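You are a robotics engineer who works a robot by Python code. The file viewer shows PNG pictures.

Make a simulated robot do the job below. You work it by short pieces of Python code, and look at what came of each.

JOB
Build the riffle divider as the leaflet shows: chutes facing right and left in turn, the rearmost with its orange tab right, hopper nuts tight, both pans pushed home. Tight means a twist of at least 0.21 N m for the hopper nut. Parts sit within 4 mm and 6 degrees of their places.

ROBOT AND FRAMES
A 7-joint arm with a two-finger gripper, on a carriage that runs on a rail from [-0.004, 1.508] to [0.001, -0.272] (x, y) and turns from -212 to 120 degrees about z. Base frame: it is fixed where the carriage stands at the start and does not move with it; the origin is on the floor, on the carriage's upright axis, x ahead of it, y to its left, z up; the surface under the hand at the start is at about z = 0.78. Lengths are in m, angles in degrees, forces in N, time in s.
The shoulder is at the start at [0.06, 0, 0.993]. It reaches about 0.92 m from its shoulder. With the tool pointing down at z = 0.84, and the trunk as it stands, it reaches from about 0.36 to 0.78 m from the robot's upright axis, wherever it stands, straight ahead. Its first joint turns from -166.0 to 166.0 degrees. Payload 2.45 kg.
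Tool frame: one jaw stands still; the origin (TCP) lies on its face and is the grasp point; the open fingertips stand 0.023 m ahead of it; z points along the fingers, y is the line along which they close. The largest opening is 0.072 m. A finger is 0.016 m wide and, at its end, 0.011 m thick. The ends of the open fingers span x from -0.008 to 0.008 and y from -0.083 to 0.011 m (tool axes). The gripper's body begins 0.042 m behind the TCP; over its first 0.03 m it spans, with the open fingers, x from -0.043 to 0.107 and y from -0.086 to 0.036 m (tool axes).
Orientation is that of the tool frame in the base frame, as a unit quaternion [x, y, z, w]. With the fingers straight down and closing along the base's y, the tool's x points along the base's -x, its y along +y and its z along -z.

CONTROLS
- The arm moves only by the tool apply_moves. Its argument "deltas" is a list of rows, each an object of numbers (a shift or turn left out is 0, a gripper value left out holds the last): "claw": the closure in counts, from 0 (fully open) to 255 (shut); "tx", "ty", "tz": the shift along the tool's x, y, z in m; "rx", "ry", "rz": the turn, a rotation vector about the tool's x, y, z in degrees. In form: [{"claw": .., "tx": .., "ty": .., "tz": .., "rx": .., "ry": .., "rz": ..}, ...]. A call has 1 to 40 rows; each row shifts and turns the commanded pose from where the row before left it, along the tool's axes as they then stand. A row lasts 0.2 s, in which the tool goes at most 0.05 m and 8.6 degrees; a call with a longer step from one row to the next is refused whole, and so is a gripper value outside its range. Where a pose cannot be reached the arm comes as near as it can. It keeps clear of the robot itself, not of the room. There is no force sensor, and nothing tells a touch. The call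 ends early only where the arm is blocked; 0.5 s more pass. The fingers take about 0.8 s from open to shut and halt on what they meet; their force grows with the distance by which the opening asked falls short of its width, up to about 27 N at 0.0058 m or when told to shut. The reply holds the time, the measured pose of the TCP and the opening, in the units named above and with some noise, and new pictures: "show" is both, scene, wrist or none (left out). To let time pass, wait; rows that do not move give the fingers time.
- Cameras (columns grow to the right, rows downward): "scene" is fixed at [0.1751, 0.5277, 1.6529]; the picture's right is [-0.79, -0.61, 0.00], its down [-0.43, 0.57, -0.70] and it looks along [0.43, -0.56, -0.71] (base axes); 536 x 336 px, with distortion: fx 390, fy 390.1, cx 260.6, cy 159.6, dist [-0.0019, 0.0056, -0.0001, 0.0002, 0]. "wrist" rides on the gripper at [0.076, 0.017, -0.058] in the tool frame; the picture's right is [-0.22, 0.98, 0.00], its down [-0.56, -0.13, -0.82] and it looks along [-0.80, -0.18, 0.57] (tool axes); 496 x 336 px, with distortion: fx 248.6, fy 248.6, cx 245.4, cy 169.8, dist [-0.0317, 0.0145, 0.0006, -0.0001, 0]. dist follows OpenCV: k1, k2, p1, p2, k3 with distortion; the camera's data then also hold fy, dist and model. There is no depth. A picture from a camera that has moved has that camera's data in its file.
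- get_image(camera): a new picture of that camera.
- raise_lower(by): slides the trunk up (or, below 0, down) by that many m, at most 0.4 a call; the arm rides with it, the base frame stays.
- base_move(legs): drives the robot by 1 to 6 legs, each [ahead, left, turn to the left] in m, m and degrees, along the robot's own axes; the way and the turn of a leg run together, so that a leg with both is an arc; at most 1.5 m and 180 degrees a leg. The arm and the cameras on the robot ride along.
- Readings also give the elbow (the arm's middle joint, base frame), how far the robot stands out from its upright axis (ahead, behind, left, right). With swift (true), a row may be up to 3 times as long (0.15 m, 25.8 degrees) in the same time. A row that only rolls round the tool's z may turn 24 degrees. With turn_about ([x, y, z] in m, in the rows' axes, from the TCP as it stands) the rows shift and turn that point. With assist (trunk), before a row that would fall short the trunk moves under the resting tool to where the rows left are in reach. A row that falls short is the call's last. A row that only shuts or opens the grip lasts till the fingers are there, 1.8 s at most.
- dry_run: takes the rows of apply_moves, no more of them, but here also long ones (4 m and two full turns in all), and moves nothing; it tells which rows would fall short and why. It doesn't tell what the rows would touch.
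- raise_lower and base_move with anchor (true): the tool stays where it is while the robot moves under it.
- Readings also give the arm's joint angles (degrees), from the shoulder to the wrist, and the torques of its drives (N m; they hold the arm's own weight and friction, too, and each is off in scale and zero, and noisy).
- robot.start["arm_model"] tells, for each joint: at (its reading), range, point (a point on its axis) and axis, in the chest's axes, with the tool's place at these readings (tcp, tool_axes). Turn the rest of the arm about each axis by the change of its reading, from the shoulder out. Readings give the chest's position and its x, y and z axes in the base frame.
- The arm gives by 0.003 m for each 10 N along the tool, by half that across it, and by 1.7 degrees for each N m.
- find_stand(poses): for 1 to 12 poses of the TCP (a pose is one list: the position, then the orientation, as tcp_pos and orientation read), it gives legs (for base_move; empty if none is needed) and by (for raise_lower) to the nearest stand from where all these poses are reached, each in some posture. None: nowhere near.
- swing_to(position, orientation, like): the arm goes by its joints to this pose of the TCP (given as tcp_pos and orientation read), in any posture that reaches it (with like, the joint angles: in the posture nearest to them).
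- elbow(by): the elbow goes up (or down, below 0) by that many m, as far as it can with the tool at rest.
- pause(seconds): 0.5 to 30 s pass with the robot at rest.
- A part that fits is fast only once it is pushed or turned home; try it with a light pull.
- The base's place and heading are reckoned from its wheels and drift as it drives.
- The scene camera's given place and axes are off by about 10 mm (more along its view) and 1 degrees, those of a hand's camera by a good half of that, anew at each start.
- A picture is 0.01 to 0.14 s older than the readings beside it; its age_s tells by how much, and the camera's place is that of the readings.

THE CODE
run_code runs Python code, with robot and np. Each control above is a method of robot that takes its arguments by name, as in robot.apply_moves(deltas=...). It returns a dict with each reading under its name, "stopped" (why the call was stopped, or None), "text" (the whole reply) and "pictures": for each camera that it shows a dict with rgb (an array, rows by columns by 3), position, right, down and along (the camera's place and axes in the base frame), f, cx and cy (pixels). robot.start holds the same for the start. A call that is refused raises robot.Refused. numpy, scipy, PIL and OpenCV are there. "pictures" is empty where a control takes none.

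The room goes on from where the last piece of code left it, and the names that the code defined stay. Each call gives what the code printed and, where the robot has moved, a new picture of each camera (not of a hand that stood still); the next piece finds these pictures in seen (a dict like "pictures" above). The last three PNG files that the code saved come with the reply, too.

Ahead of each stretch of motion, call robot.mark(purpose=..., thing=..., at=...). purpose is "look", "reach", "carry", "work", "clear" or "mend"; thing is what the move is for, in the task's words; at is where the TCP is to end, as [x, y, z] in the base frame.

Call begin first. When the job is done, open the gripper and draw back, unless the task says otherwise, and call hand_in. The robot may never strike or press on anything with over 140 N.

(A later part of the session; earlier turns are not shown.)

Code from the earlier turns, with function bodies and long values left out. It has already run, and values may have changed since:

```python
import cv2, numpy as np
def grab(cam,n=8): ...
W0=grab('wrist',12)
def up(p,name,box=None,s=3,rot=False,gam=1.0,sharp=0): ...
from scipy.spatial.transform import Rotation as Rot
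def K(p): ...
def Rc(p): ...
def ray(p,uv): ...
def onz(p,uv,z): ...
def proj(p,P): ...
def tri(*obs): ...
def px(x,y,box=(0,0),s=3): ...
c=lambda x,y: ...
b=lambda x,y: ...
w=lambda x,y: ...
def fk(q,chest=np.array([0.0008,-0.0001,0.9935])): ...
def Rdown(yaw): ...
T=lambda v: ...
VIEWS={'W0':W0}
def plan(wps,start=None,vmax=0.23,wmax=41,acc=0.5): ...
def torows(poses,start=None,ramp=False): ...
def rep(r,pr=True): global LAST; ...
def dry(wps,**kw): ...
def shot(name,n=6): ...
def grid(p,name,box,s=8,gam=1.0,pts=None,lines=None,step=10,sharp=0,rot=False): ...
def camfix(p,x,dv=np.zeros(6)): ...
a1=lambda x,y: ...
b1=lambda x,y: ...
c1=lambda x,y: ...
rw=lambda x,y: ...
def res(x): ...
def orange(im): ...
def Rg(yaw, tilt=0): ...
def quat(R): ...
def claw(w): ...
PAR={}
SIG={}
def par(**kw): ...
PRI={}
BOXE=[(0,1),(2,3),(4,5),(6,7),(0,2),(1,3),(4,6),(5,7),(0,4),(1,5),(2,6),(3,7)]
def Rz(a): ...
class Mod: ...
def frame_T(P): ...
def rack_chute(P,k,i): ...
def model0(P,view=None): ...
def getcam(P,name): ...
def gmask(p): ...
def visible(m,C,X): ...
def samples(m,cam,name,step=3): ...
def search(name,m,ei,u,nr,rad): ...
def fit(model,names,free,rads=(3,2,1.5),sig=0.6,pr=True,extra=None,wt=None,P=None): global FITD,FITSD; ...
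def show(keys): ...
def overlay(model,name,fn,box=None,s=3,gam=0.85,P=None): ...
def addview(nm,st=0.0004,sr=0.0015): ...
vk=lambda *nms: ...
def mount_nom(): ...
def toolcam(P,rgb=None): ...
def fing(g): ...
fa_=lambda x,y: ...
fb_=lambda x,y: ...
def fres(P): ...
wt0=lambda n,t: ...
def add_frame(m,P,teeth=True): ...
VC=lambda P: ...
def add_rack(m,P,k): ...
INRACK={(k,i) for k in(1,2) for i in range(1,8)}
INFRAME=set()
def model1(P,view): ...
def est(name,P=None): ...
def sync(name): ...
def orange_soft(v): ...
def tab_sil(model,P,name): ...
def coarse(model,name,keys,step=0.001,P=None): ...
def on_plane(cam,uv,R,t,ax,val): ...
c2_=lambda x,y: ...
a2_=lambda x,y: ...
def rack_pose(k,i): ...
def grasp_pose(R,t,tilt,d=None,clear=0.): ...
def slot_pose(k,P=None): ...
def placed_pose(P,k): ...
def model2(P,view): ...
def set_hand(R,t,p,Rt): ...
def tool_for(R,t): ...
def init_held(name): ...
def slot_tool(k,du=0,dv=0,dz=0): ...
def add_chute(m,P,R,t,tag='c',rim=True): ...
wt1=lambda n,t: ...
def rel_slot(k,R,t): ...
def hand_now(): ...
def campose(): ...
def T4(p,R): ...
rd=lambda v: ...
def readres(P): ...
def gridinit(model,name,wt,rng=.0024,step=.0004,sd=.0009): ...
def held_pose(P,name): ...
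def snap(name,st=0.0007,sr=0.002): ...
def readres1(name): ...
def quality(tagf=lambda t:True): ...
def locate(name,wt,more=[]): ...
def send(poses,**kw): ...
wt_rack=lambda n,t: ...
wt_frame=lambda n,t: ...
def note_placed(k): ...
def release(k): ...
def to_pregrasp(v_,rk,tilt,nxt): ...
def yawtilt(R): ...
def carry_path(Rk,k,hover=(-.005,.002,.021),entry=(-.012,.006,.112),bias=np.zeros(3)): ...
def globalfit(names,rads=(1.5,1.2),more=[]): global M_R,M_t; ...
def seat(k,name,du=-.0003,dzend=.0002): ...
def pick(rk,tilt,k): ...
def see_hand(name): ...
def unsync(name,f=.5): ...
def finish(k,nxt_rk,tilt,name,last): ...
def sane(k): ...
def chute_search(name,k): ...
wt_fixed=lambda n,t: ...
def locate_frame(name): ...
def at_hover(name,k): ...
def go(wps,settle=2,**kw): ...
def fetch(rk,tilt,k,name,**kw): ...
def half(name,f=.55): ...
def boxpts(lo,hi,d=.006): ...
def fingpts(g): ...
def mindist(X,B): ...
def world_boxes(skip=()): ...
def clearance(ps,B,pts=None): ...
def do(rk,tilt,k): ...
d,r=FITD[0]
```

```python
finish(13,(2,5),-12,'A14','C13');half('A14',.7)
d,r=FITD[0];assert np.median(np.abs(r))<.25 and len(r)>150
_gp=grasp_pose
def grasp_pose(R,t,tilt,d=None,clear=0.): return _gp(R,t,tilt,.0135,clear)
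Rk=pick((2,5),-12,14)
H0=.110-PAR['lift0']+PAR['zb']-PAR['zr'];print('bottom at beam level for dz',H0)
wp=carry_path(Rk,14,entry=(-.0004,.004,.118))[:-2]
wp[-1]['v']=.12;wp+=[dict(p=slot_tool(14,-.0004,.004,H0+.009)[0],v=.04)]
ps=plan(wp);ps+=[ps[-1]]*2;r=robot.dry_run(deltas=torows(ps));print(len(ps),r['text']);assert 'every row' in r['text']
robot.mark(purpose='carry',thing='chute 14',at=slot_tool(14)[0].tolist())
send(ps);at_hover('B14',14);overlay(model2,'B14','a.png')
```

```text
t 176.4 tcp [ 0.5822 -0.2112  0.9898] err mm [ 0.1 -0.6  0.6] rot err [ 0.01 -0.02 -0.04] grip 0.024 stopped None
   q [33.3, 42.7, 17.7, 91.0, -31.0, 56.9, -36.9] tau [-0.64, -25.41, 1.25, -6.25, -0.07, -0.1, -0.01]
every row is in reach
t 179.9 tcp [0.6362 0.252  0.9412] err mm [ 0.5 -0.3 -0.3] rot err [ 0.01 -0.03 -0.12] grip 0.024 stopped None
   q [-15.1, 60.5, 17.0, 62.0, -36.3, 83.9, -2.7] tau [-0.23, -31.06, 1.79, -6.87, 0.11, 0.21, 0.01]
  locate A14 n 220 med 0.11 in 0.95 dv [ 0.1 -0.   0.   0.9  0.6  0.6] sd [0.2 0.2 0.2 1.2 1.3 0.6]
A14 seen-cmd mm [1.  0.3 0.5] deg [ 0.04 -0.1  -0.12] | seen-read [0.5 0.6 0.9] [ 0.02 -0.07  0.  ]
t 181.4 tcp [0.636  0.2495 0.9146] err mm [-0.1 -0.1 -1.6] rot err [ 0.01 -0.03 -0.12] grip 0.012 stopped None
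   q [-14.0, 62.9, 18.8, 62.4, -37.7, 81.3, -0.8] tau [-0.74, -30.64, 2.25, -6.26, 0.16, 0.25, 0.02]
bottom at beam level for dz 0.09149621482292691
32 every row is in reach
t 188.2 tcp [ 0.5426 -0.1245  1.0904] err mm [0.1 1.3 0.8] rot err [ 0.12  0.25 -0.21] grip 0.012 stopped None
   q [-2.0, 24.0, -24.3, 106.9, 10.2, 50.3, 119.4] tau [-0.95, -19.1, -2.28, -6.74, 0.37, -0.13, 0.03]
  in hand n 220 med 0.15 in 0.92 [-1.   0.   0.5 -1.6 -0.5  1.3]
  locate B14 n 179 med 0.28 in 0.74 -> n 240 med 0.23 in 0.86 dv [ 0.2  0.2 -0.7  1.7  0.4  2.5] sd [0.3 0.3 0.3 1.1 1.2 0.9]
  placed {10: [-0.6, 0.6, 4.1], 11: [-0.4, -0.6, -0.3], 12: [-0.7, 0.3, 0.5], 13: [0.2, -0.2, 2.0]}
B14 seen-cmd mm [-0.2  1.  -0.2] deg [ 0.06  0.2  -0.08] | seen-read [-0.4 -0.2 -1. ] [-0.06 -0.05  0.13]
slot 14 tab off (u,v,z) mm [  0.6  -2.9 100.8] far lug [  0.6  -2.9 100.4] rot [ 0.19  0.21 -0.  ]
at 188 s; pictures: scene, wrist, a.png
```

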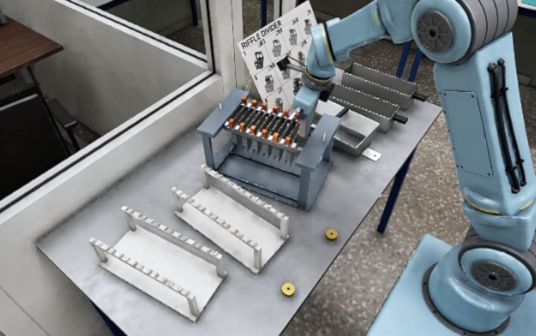

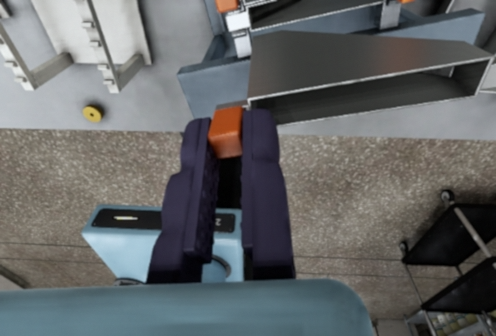

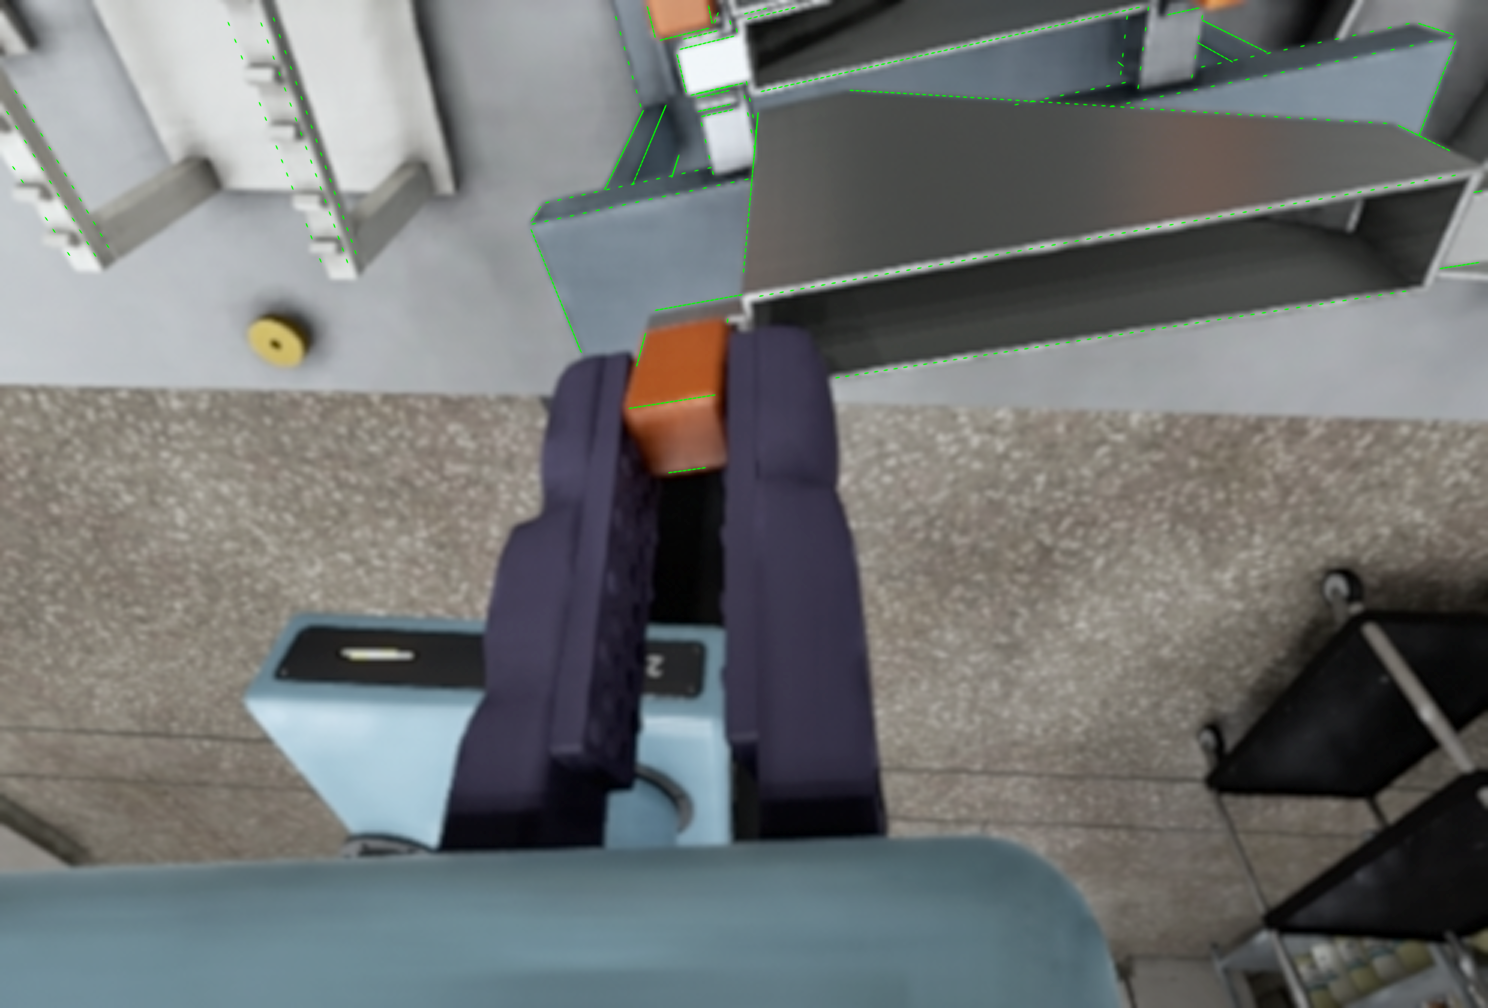

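```python
def bottom_report(name):
    R,t=held_pose(PAR,name);C=getcam(PAR,name);Rf,tf=frame_T(PAR);w=PAR['cw']/2
    B=np.array([(-w,.0085,-.110),(-w,.029,-.110),(w,.0085,-.110),(w,.029,-.110)])@R.T+t
    R13,t13=placed_pose(PAR,13);e=(np.array([(-w,.095,-.0196),(-w,.07,-.0196)])@R13.T+t13-tf)@Rf
    Bf=(B-tf)@Rf
    print('bottom corners (u,v,z)',np.round(Bf*1e3,1).tolist(),'\n chute13 face',np.round(e*1e3,1).tolist(),'beam',-PAR['a']*1e3)
    print(' gap to 13: %.2f  gap to beam: %.2f'%((e[:,0].mean()-Bf[:2,0].mean())*1e3,(Bf[2:,0].mean()+PAR['a'])*1e3))
    rim=np.array([(-w+.0005,.098,-.0196),(-w+.0005,.05,-.0196)])@R13.T+t13
    grid(C,'a.png',(215,0,335,75),10,gam=.7,lines=[proj(C,B[:2]),proj(C,rim)])
    return Bf
bottom_report('B14')
```

```text
bottom corners (u,v,z) [[-102.4, 42.5, 970.8], [-102.4, 22.0, 970.7], [-118.5, 42.5, 970.8], [-118.5, 22.0, 970.8]] 
 chute13 face [[-101.7, 41.2, 960.5], [-101.6, 16.2, 960.5]] beam -120.14983648675974
 gap to 13: 0.71  gap to beam: 1.63
at 188 s; pictures: a.png
```

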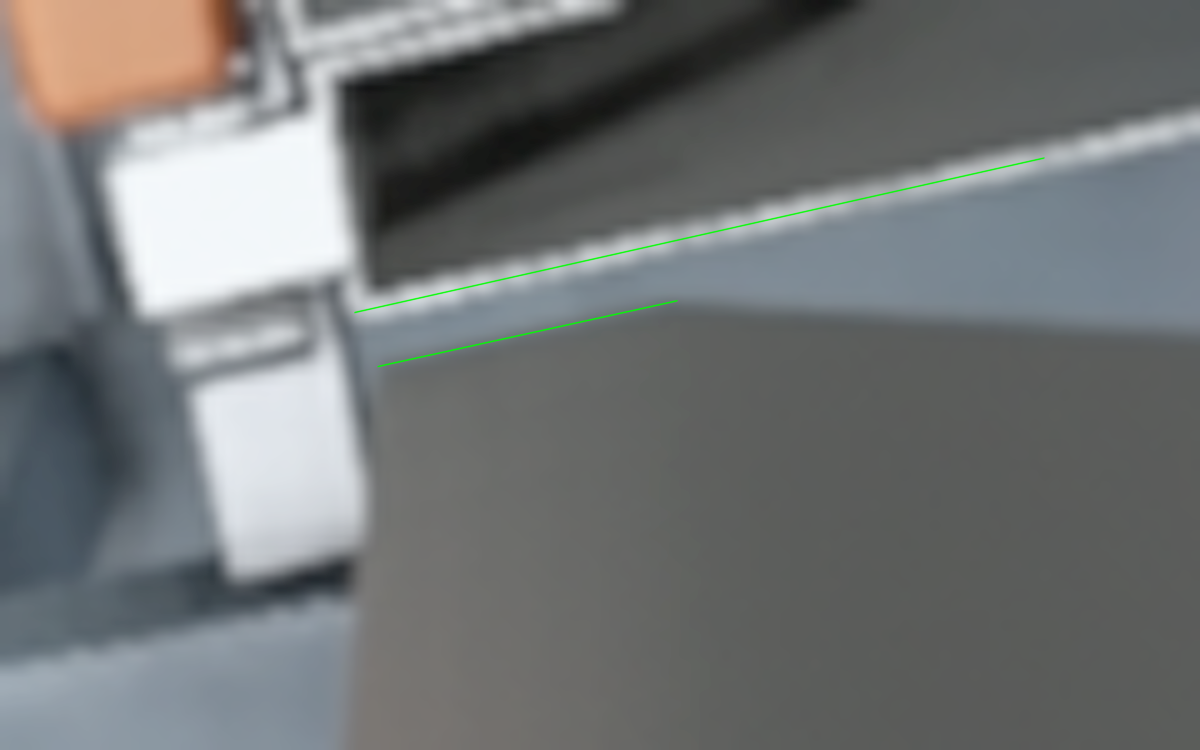

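```python
half('B14',.8)
p_,R_=slot_tool(14,-.0002,.0035,H0+.005);p2_,_=slot_tool(14,-.0002,.0035,H0-.006)
go([dict(p=p_,R=R_,v=.02,blend=.001),dict(p=p2_,v=.02)]);at_hover('C14',14);bottom_report('C14')
```

```text
t 189.6 tcp [ 0.5424 -0.1265  1.0737] err mm [ 0.9 -1.1 -0.4] rot err [ 0.22  0.3  -0.24] grip 0.012 stopped None
   q [-1.3, 25.3, -23.6, 107.9, 12.2, 47.8, 118.7] tau [-0.48, -20.41, -1.99, -6.72, 0.29, -0.04, 0.0]
  in hand n 220 med 0.14 in 0.90 [-1.  -0.   0.4 -1.5 -0.5  1.3]
  locate C14 n 211 med 0.27 in 0.77 -> n 313 med 0.20 in 0.84 dv [ 0.   0.6 -1.2  2.4 -1.1 -1.9] sd [0.2 0.3 0.2 1.  1.1 0.8]
  placed {10: [-0.6, 0.6, 4.1], 11: [-0.4, -0.6, -0.3], 12: [-0.5, 0.4, 2.4], 13: [0.2, -0.2, 3.2]}
C14 seen-cmd mm [ 1.2 -0.1 -0.4] deg [ 0.14  0.28 -0.19] | seen-read [ 0.3  0.9 -0. ] [-0.08 -0.02  0.05]
slot 14 tab off (u,v,z) mm [ 0.9 -3.8 85. ] far lug [ 0.5 -3.8 84.6] rot [ 0.19  0.24 -0.19]
bottom corners (u,v,z) [[-102.2, 41.6, 954.9], [-102.2, 21.1, 954.9], [-118.3, 41.6, 955.0], [-118.4, 21.1, 955.0]] 
 chute13 face [[-101.8, 41.2, 960.5], [-101.7, 16.2, 960.5]] beam -120.14983648675974
 gap to 13: 0.41  gap to beam: 1.81
at 190 s; pictures: scene, wrist, a.png
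```

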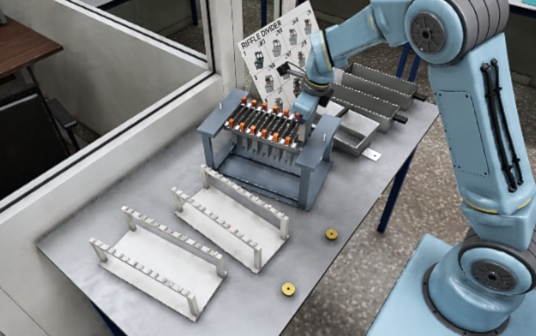

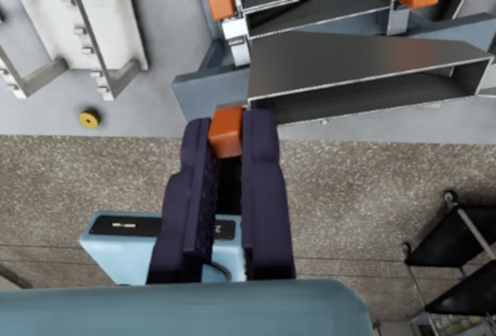

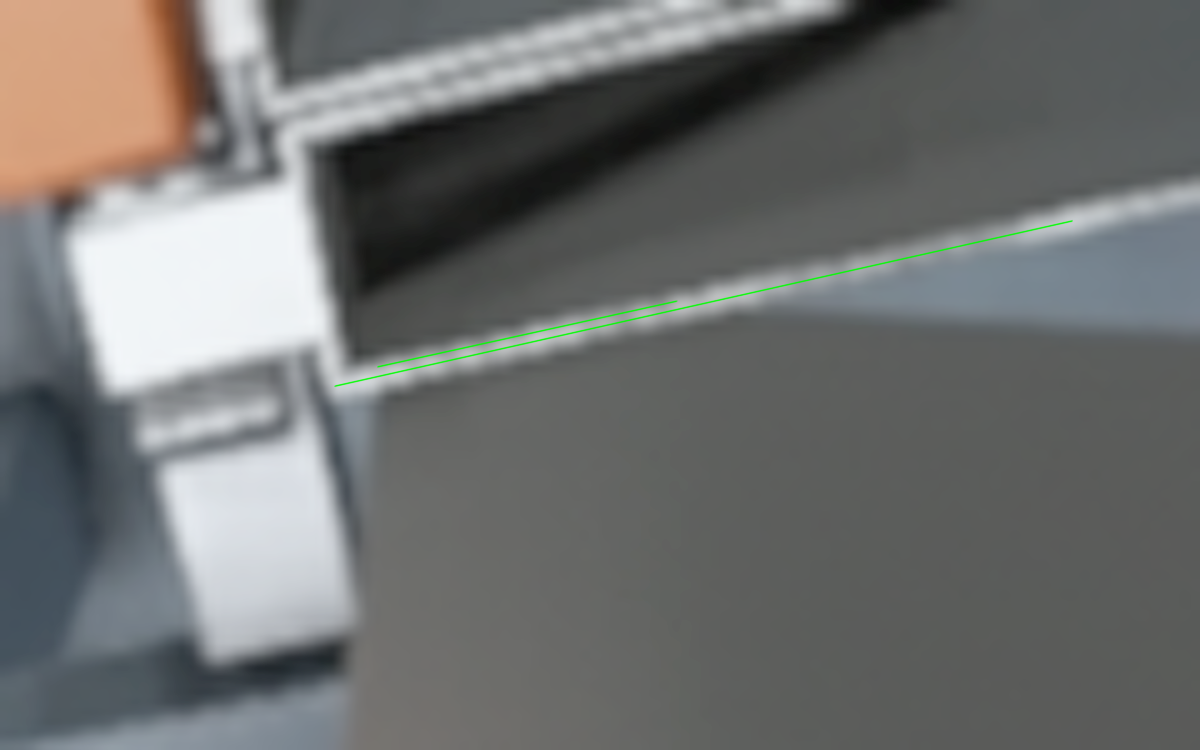

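```python
half('C14',.8)
go([dict(p=slot_tool(14,-.0003,.003,.06)[0],R=slot_tool(14)[1],v=.05,blend=.01),dict(p=slot_tool(14,-.0003,.0015,.021)[0],v=.05)]);at_hover('D14',14)
overlay(model2,'D14','a.png',(100,0,496,240),3)
```

```text
t 191.5 tcp [ 0.5426 -0.1243  1.0094] err mm [ 1.5 -0.8 -0.3] rot err [-0.16  0.01  0.3 ] grip 0.012 stopped None
   q [2.9, 30.5, -17.8, 112.2, 20.1, 36.0, 116.7] tau [-0.7, -21.38, -1.94, -5.97, 0.25, 0.02, -0.03]
  in hand n 147 med 0.14 in 0.91 [-1.  -0.1  0.4 -1.8 -0.2  0.6]
  locate D14 n 176 med 0.26 in 0.76 -> n 407 med 0.15 in 0.87 dv [ 0.2  0.9  0.3  0.6 -0.1 -1.7] sd [0.2 0.2 0.2 1.  1.2 0.9]
  placed {10: [-0.6, 0.6, 4.1], 11: [-0.4, -0.6, -0.3], 12: [-0.3, 0.1, 2.7], 13: [0.7, -0.5, 4.2]}
D14 seen-cmd mm [ 1.4 -0.4  0.1] deg [-0.2   0.02  0.26] | seen-read [-0.1  0.4  0.4] [-0.04  0.01 -0.04]
slot 14 tab off (u,v,z) mm [ 0.9 -2.1 21.2] far lug [ 1.4 -2.1 21.5] rot [-0.18  0.05  0.22]
at 192 s; pictures: scene, wrist, a.png
```

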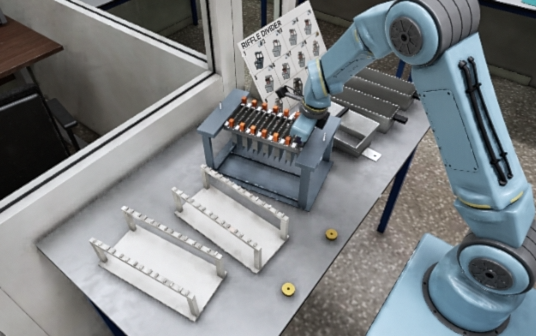

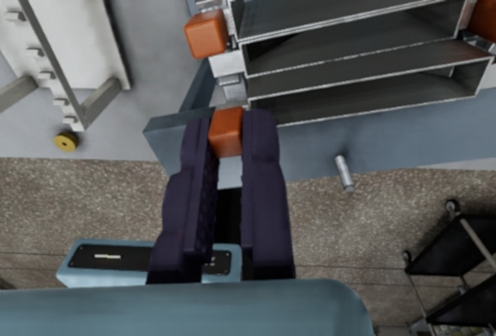

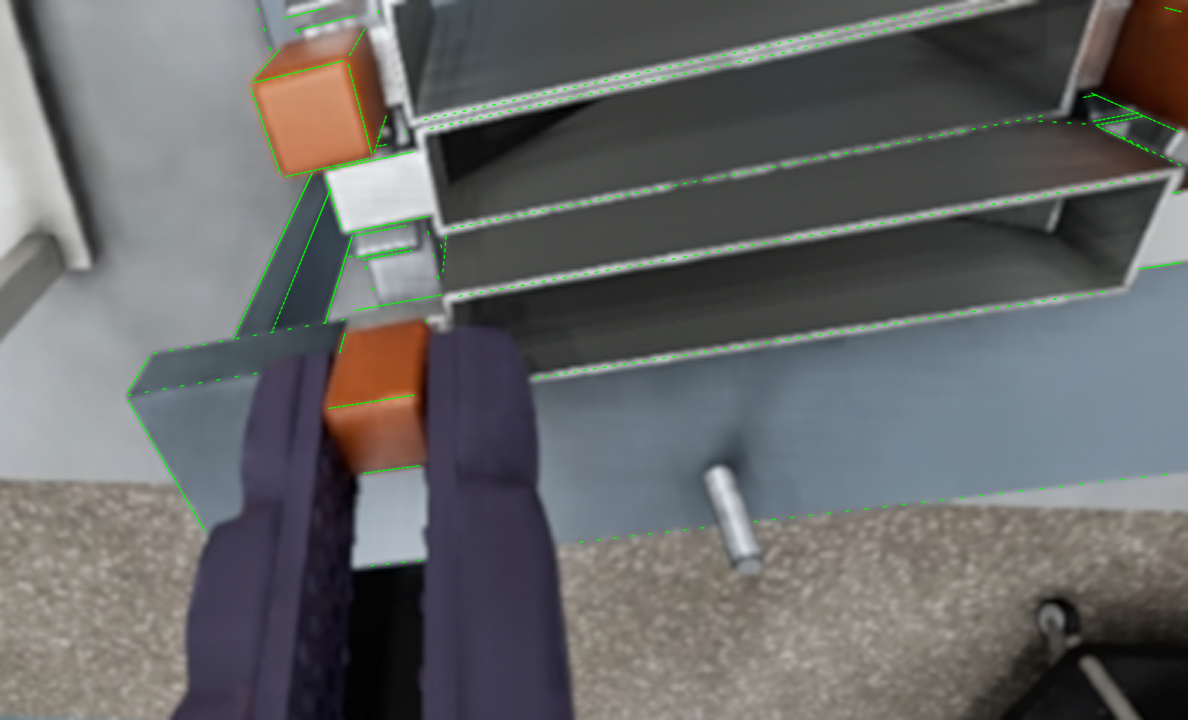

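```python
half('D14',.8)
seat(14,'E14',du=-.0002,dzend=-.0002);overlay(model2,'E14','a.png',(100,0,496,240),3)
SB=grab('scene',8);SB['rack']=set(INRACK);SB['frame']=set(INFRAME);VIEWS['SB']=SB
up(SB,'b.png',(280,50,440,180),8,sharp=.4)
up(W0,'c.png',(10,0,290,175),5,sharp=.4,gam=.8)
```

```text
t 192.8 tcp [ 0.5402 -0.1224  0.9882] err mm [-0.7 -0.3 -0.2] rot err [-0.15  0.    0.26] grip 0.012 stopped None
   q [4.1, 32.3, -16.1, 113.6, 23.2, 32.3, 115.4] tau [-0.19, -21.89, -1.82, -6.07, 0.19, 0.05, 0.0]
  in hand n 142 med 0.14 in 0.92 [-1.  -0.1  0.3 -1.7 -0.5  0.6]
  locate E14 n 176 med 0.36 in 0.64 -> n 300 med 0.24 in 0.72 dv [-0.7  0.3  0.2  0.7 -0.5 -1. ] sd [0.2 0.2 0.2 1.1 1.2 1. ]
  placed {10: [-0.6, 0.6, 4.1], 11: [-0.4, -0.6, -0.3], 12: [-0.9, 0.5, -2.1], 13: [1.1, 0.1, 12.9]}
E14 seen-cmd mm [-2. -0. -0.] deg [-0.16  0.01  0.13] | seen-read [-1.4  0.3  0.2] [-0.01  0.01 -0.13]
slot 14 tab off (u,v,z) mm [-2.2  0.4 -0.4] far lug [-2.   0.4 -0.1] rot [-0.15  0.06  0.13]
NOT SEATED
at 193 s; pictures: scene, wrist, a.png, b.png, c.png
```

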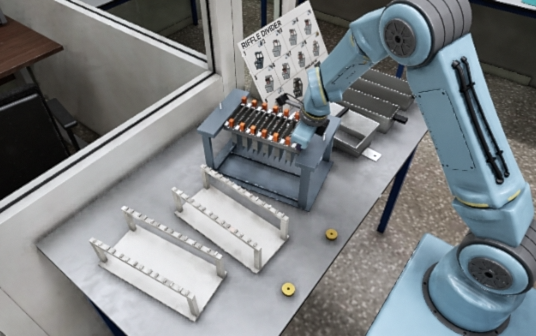

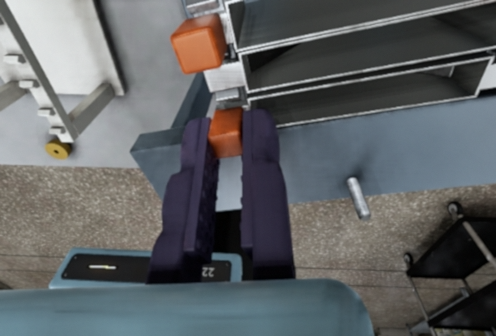

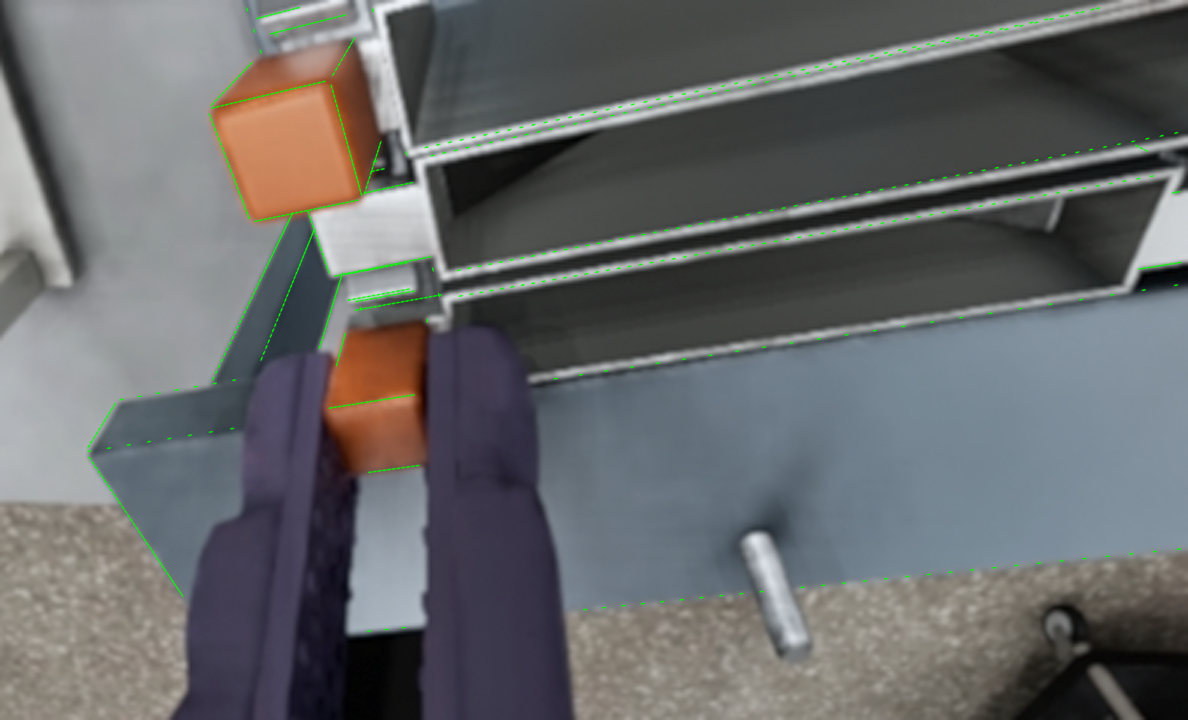

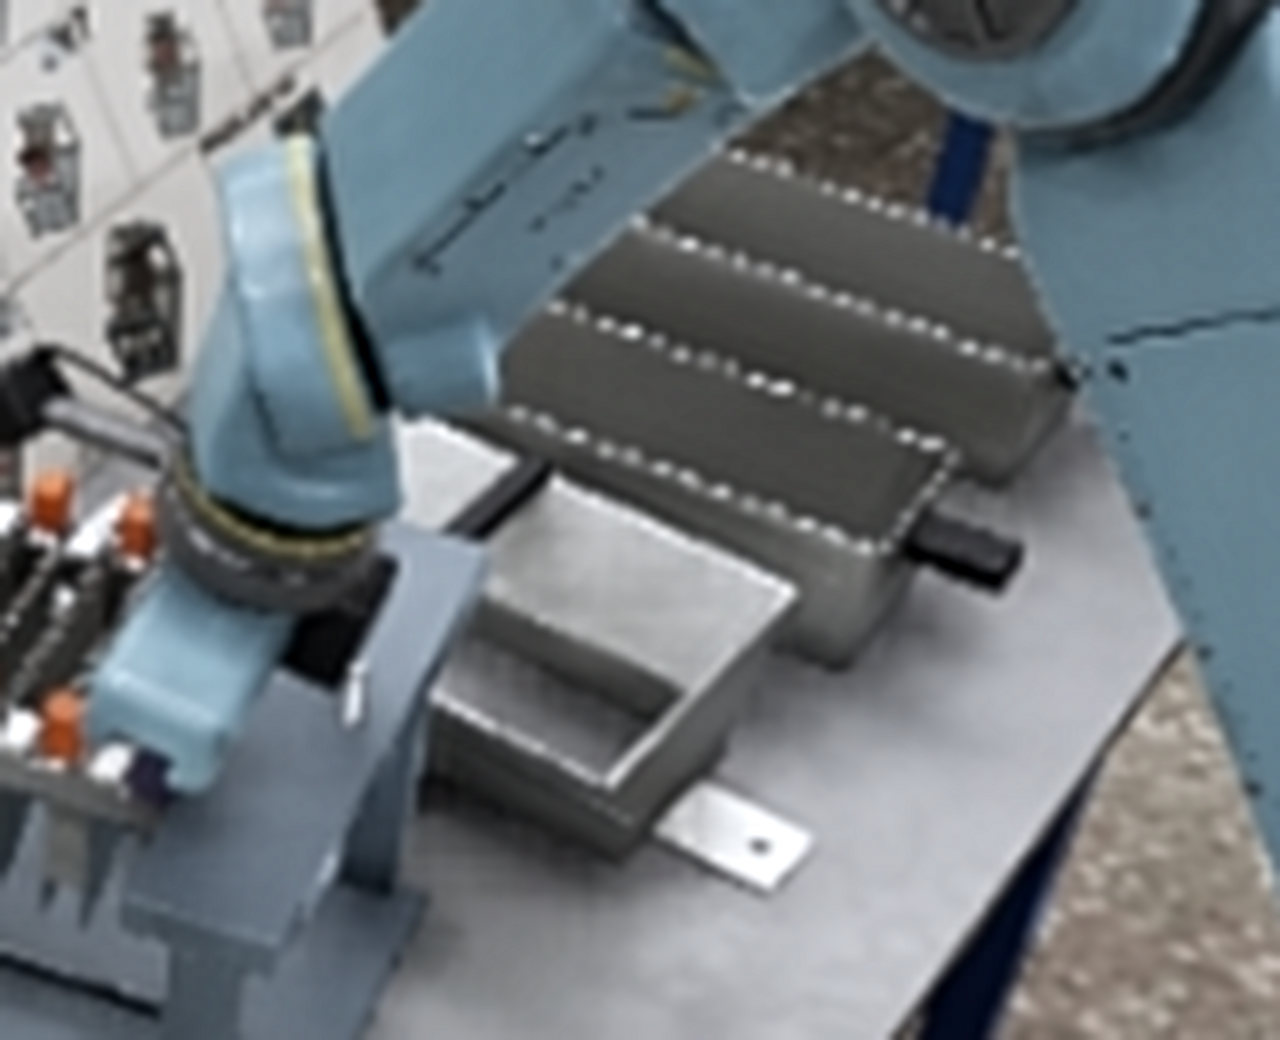

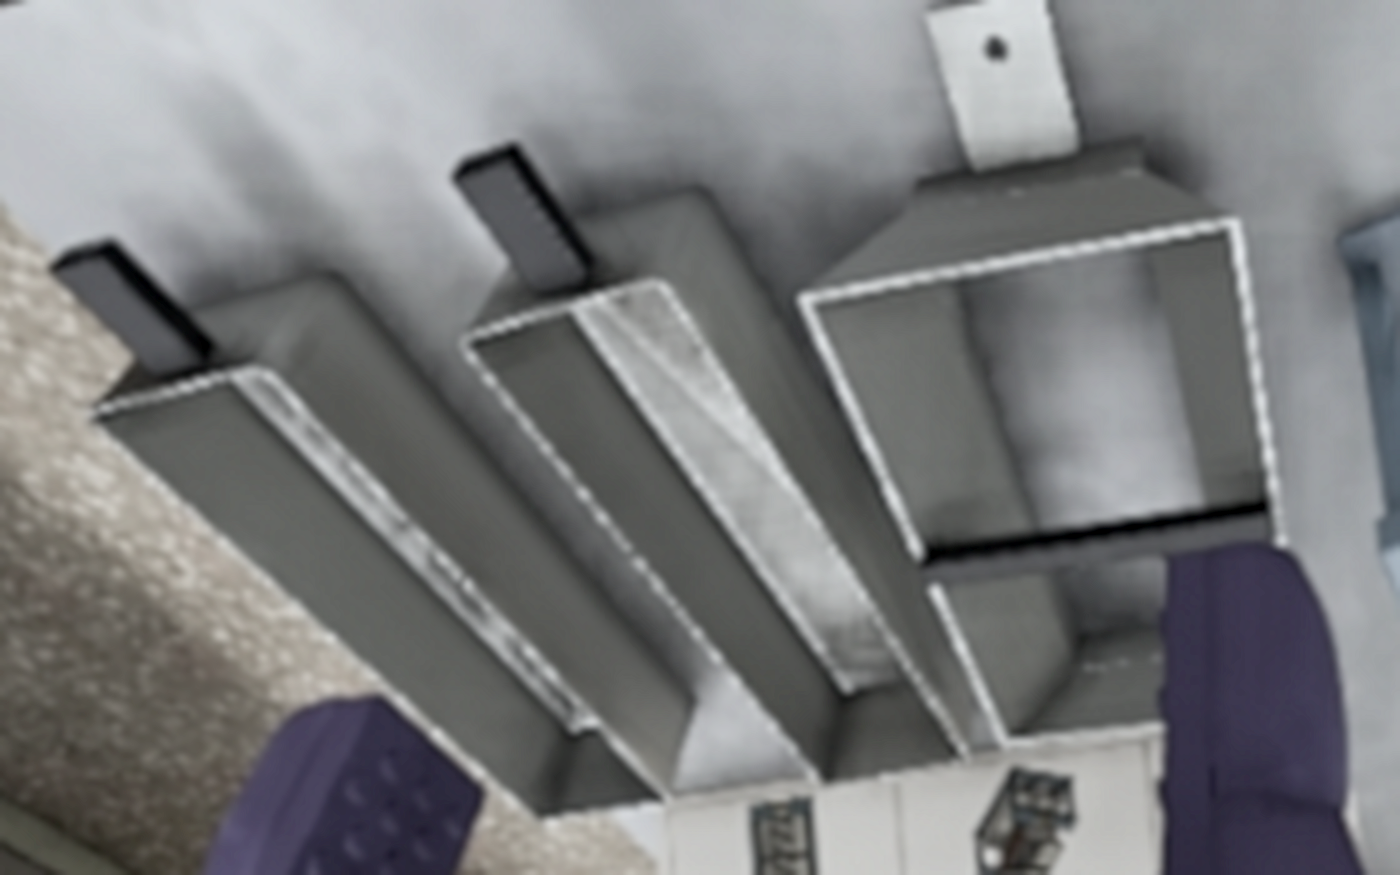

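```python
cS=getcam(PAR,'S0');c0=getcam(PAR,'W0');c1c=getcam(PAR,'W1')
w0=lambda x,y:px(x,y,(10,0),5)
PP={'hole':[(cS,c(1141,634)),(c0,w0(995,47))],'FL':[(cS,c(1030,588)),(c0,w0(1236,222))],'FR':[(cS,c(1166,442)),(c0,w0(803,298))],
'RR':[(cS,c(797,277)),(c0,w0(1003,745))],'RL':[(cS,c(650,398)),(c1c,px(313,347))],
'earFR':[(cS,c(1182,628)),(c0,w0(926,14))],'earRR':[(cS,c(1098,585)),(c0,w0(975,171))],'earRL':[(cS,c(1060,625)),(c0,w0(1080,150))],
'barR':[(cS,c(975,347)),(c0,w0(928,573))],'neckFL':[(cS,c(1038,647)),(c0,w0(1143,139))],
'p1FL':[(cS,c(1232,412)),(c0,w0(664,281))],'p1FR':[(cS,c(1285,338)),(c0,w0(466,346))],'p1RR':[(cS,c(874,194)),(c0,w0(819,783))],'p1RL':[(cS,c(808,258)),(c0,w0(967,758))],
'p2FL':[(cS,c(1345,275)),(c0,w0(260,370))],'p2FR':[(cS,c(1395,212)),(c0,w0(95,414))],'p2RR':[(cS,c(1010,78)),(c0,w0(540,817))],'p2RL':[(cS,c(948,133)),(c0,w0(667,801))],
'h1L':[(cS,c(1322,425)),(c0,w0(505,160))],'h1R':[(cS,c(1337,408)),(c0,w0(455,178))],'h2L':[(cS,c(1437,292)),(c0,w0(100,255))],'h2R':[(cS,c(1450,277)),(c0,w0(52,270))]}
for k,o in PP.items(): print(k,*tri(*o))
for nm in ('W0','W1','B2','B9','C11','C13','B13'): pass
grid(VIEWS['C13'],'a.png',(0,0,200,230),5,gam=.8);grid(VIEWS['B2'],'b.png',(380,70,496,260),6,gam=.7)
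grid(VIEWS['E14'],'c.png',(330,160,390,235),12,gam=.8)
```

```text
hole [ 0.4245 -0.3923  0.7865] [array([-0., -0.]), array([-0. , -0.1])]
FL [ 0.4654 -0.3189  0.853 ] [array([-0.2, -0.3]), array([-0. , -0.8])]
FR [ 0.4613 -0.4681  0.8512] [array([-0., -0.]), array([-0., -0.])]
RR [ 0.7031 -0.4796  0.8485] [array([-0.1, -0.4]), array([ 0.1, -0.6])]
RL [ 0.7009 -0.3227  0.8577] [array([-0. , -0.3]), array([ 0.3, -0.6])]
earFR [ 0.4099 -0.4116  0.7852] [array([-0.2, -0.1]), array([-0.1, -0.5])]
earRR [ 0.4611 -0.4128  0.7871] [array([-0.2, -0.2]), array([-0.1, -0.7])]
earRL [ 0.4634 -0.3739  0.785 ] [array([-0.2, -0.2]), array([-0.1, -0.6])]
barR [ 0.5804 -0.469   0.8596] [array([-0.1, -0.1]), array([ 0. , -0.2])]
neckFL [ 0.4644 -0.3508  0.7857] [array([-0.2, -0.2]), array([-0. , -0.5])]
p1FL [ 0.4429 -0.5088  0.8553] [array([-0.1, -0.1]), array([-0. , -0.2])]
p1FR [ 0.4482 -0.5894  0.8553] [array([-0.2, -0.3]), array([-0.1, -0.7])]
p1RR [ 0.7117 -0.583   0.8481] [array([-0.1, -0.5]), array([ 0.2, -0.7])]
p1RL [ 0.7085 -0.5005  0.8484] [array([-0.1, -0.5]), array([ 0.2, -0.8])]
p2FL [ 0.4462 -0.6779  0.8467] [array([0.2, 0.2]), array([0.1, 0.6])]
p2FR [ 0.4456 -0.7483  0.8526] [array([0.2, 0.4]), array([0.1, 0.8])]
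p2RR [ 0.7044 -0.7424  0.8527] [array([-0. ,  0.1]), array([-0.1,  0.1])]
p2RL [ 0.7082 -0.6687  0.8491] [array([-0. , -0.4]), array([ 0.2, -0.5])]
h1L [ 0.4017 -0.5433  0.8432] [array([0.2, 0.2]), array([0.2, 0.6])]
h1R [ 0.4018 -0.562   0.8439] [array([-0., -0.]), array([-0., -0.])]
h2L [ 0.397  -0.6947  0.8472] [array([0.1, 0.1]), array([0.2, 0.5])]
h2R [ 0.3978 -0.7174  0.845 ] [array([0., 0.]), array([0., 0.])]
at 193 s; pictures: a.png, b.png, c.png
```

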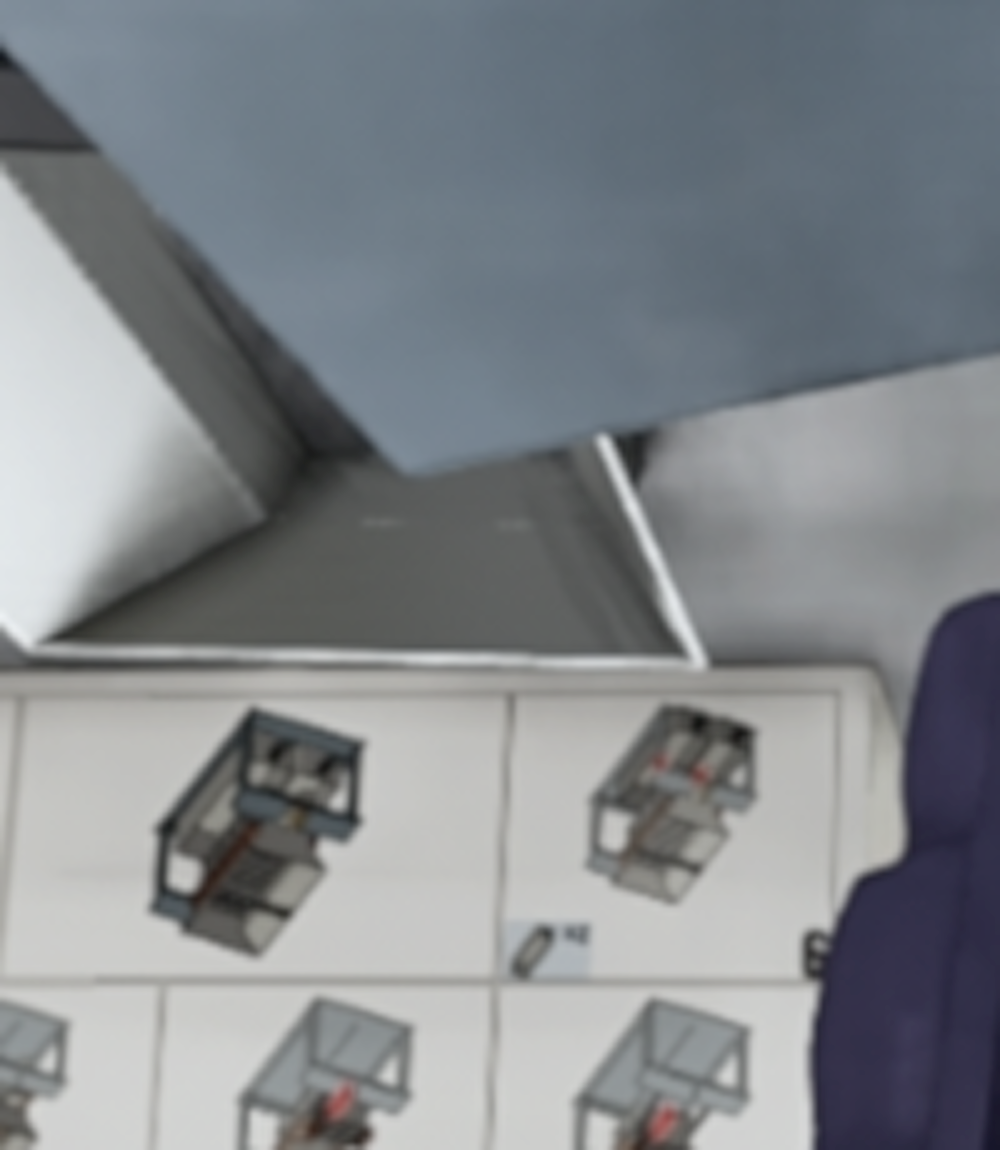

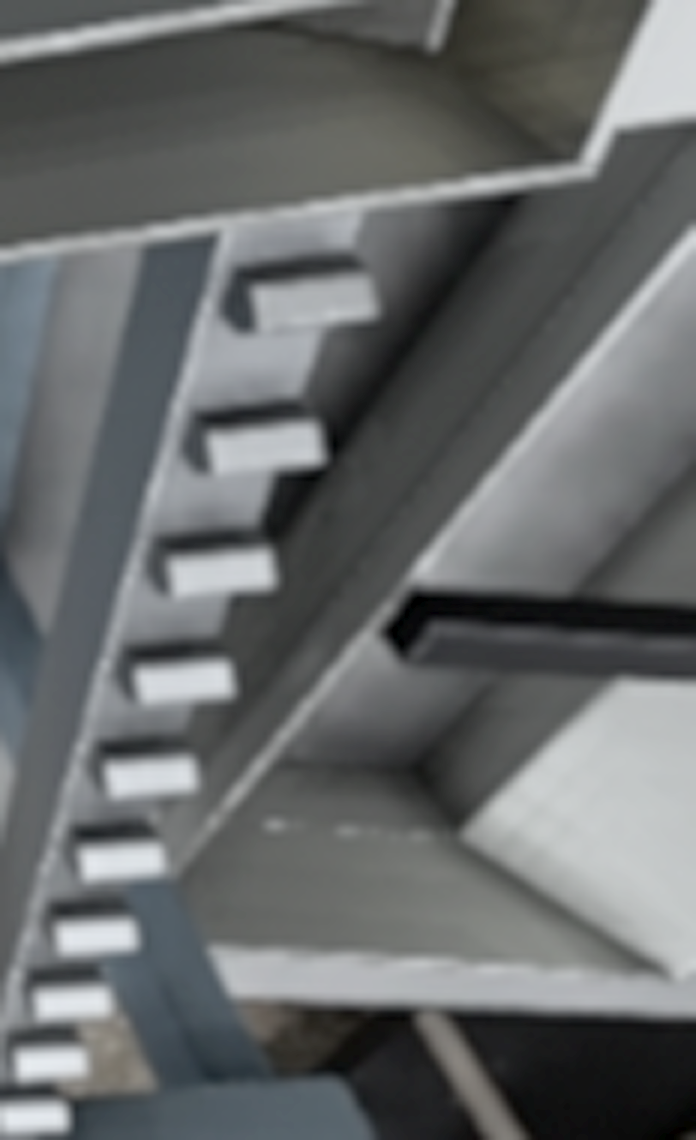

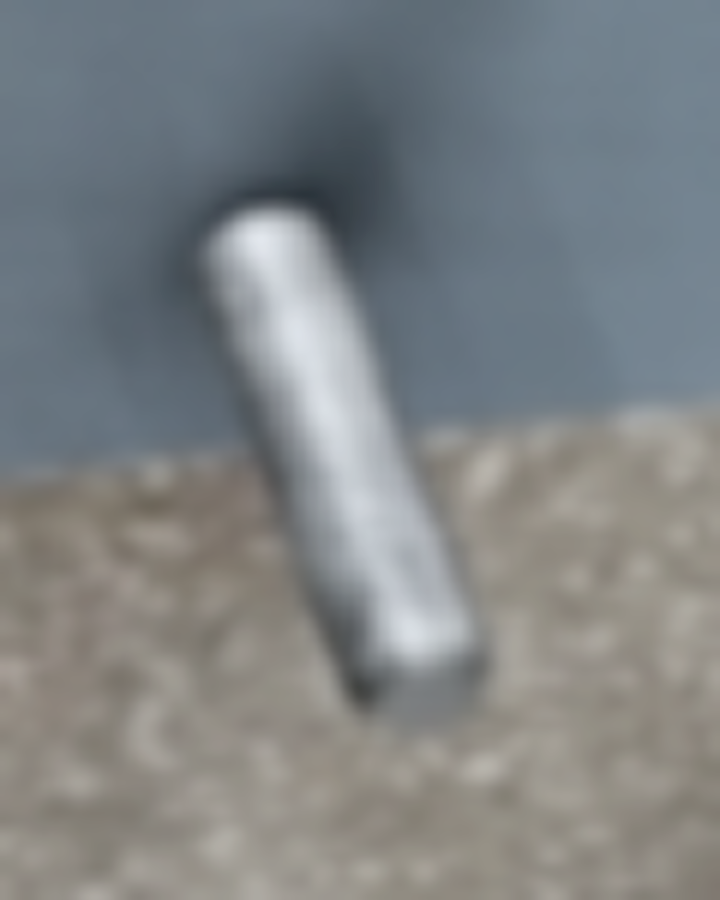

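```python
par(sd=(.0055,.002),su=(.158,.003),sh=(.024,.004),sv=(0,.001),su2=(.158,.003),sv2=(0,.001))
def add_cyl(m,view,R,t,c_,r,z0,z1,tag,top=True,n=16,side=True,bottom=False):
    C=R.T@(VIEWS[view]['position']-t);d=C[:2]-np.array(c_);L=np.linalg.norm(d);a0=np.arctan2(d[1],d[0]);da=np.arccos(min(.99,r/L))
    pt=lambda a,z:(c_[0]+r*np.cos(a),c_[1]+r*np.sin(a),z)
    if side: m.poly(R,t,[pt(a0+da,z0),pt(a0+da,z1),pt(a0-da,z0),pt(a0-da,z1)],[(0,1),(2,3)],tag=tag)
    if top: m.poly(R,t,[pt(a0+a,z1) for a in np.linspace(0,2*np.pi,n,endpoint=False)],[(i,(i+1)%n) for i in range(n)],tag=tag+'top')
    if bottom: m.poly(R,t,[pt(a0+a,z0) for a in np.linspace(-da,da,n//2+1)],[(i,i+1) for i in range(n//2)],tag=tag+'bot')
def add_studs(m,P,view):
    R,t=frame_T(P)
    for c_ in((-P['su'],P['sv']),(P['su2'],P['sv2'])):
        add_cyl(m,view,R,t,c_,P['sd']/2,P['zb']+.001,P['zb']+P['sh']-.001,'stud',top=False)
        C=R.T@(VIEWS[view]['position']-t);d=np.array(c_)-C[:2];d/=np.linalg.norm(d);e=np.array([-d[1],d[0]]);q=np.array(c_)+d*(P['sd']/2-.0006)
        m.poly(R,t,[(*(q-e*.0012),P['zb']+P['sh']),(*(q+e*.0012),P['zb']+P['sh'])],[(0,1)],tag='studtop')
_af=add_frame
def add_frame(m,P,teeth=True):
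    Q=dict(P);Q['sh']=.0001;_af(m,Q,teeth)
par(hx=(.583,.005),hy=(-.397,.005),ha=(-.03,.02),hz=(.7825,.003),hl=(.119,.003),hw_=(.075,.004),hh=(.071,.004),hn=(.0425,.003),hnz=(.02,.005),
    bw=(.012,.003),bz1=(.065,.005),bz2=(.077,.005),ew=(.02,.003),el=(.172,.004),et=(.003,.002),eh=(.158,.003),ed=(.008,.002))
for k in list(PAR):
    if k=='hw_': PAR['hwd']=PAR.pop(k);SIG['hwd']=SIG.pop(k);PRI['hwd']=PRI.pop(k)
def add_hopper(m,P,R,t,view,tag='o'):
    l,w,h,n,nz=P['hl'],P['hwd'],P['hh'],P['hn'],P['hnz']
    m.poly(R,t,[(-l+.0005,-w,h),(l-.0005,-w,h),(l-.0005,w,h),(-l+.0005,w,h)],[(0,1),(1,2),(2,3),(3,0)],tag=tag+'rim')
    li,ni=l-.001,n-.001
    m.poly(R,t,[(-li,-ni,0),(li,-ni,0),(li,ni,0),(-li,ni,0)],[(0,1),(1,2),(2,3),(3,0)],tag=tag+'neck')
    m.poly(R,t,[(-li,-ni,nz),(li,-ni,nz),(li,ni,nz),(-li,ni,nz)],[(0,1),(2,3)],tag=tag+'knee')
    sl=np.arctan2(w-n,h-nz);Ls=np.hypot(w-n,h-nz)
    for s_ in(1,-1):
        m.box(R,t,(-l,l),(s_*(n-.0008),s_*n),(0.0003,nz),edges=[])
        Rs=R@Rot.from_euler('x',-s_*sl).as_matrix();m.box(Rs,t+R@np.array([0,s_*n,nz]),(-l,l),(-.0003,.0003),(0,Ls-.001),edges=[])
        m.box(R,t,(s_*(l-.0008),s_*l),(-n,n),(0.0003,h-.0005),edges=[])
        for f in(.15,.3,.45,.6,.75,.9): m.box(R,t,(s_*(l-.0008),s_*l),(-(n+f*(w-n)),n+f*(w-n)),(nz+f*(h-nz),h-.0005),edges=[])
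        m.box(R,t,(s_*l,s_*P['el']),(-P['ew'],P['ew']),(0,P['et']),edges=[(1,5),(3,7),(5,7) if s_>0 else (1,3)],tag=tag+'ear')
        add_cyl(m,view,R,t,(s_*P['eh'],0),P['ed']/2,0,P['et']+.0001,tag+'hole',side=False,n=6)
    m.box(R,t,(-P['bw']/2,P['bw']/2),(-w+.003,w-.003),(P['bz1'],P['bz2']),edges=BOXE[4:8],tag=tag+'bar')
def hopper_pose(P,view=None):
    v=VIEWS.get(view,{})
    if 'ohand' in v:
        p,Rt=est(view,P);R,t=Rt@v['ohand'][0],p+Rt@v['ohand'][1];x=np.array([P[view+'h%d'%i] for i in range(6)])
        return R@Rot.from_rotvec(x[3:]).as_matrix(),t+R@x[:3]
    return Rz(P['ha']),np.array([P['hx'],P['hy'],P['hz']])
def model3(P,view):
    m=model2(P,view);add_studs(m,P,view);add_hopper(m,P,*hopper_pose(P,view),view);return m
SV=['W0','W1','W2','W6','W7','B3','C3','B5','C5','C7','C8','B10','C10','B12','C12','D14','E14','C9']
fit(model3,SV,['sd','su','sv','su2','sv2','sh'],rads=(4,2.5,1.5),wt=lambda n,t:t.startswith('stud'));show(['sd','su','sv','su2','sv2','sh'])
HV=['S0','W0','W1','B2','C2','C9','C11','B11','C13','B13','B9']
HP=['hx','hy','ha','hz','hl','hwd','hh','hn','hnz','bw','bz1','bz2','ew','el']
fit(model3,HV,HP,rads=(4,3,2,1.5),wt=lambda n,t:t[0]=='o');show(HP)
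overlay(model3,'W0','a.png',(150,0,290,160),7);overlay(model3,'C13','b.png',(0,0,200,160),5);overlay(model3,'E14','c.png',(320,150,400,240),10)
```

```text
[('W0', 6, 0.56), ('W2', 10, 0.34), ('W6', 16, 0.77), ('W7', 17, 0.26), ('B3', 16, 1.11), ('C3', 17, 1.03), ('B5', 14, 0.92), ('C5', 16, 0.87), ('C7', 12, 0.55), ('C8', 8, 0.13), ('B10', 12, 0.19), ('C10', 17, 0.37), ('B12', 17, 0.45), ('C12', 21, 0.38), ('D14', 17, 0.29), ('E14', 21, 0.4), ('C9', 12, 0.47)]
sd=3.84(0.12)  su=156.90(0.79)  sv=0.06(0.20)  su2=159.46(0.48)  sv2=0.78(0.12)  sh=24.44(0.38)
[('S0', 99, 0.2), ('W0', 191, 0.31), ('W1', 81, 0.14), ('B2', 154, 0.13), ('C2', 86, 0.16), ('C9', 54, 0.14), ('C11', 119, 0.22), ('B11', 105, 0.19), ('C13', 107, 0.16), ('B13', 161, 0.17), ('B9', 76, 0.16)]
hx=585.79(0.10)  hy=-398.88(0.22)  ha=-38.46(1.07)  hz=777.32(0.35)  hl=121.20(0.17)  hwd=74.49(0.16)  hh=72.40(0.30)  hn=44.71(0.16)  hnz=26.07(0.27)  bw=12.68(0.29)  bz1=70.57(0.50)  bz2=81.11(0.41)  ew=20.39(0.60)  el=173.09(0.55)
at 193 s; pictures: a.png, b.png, c.png
```

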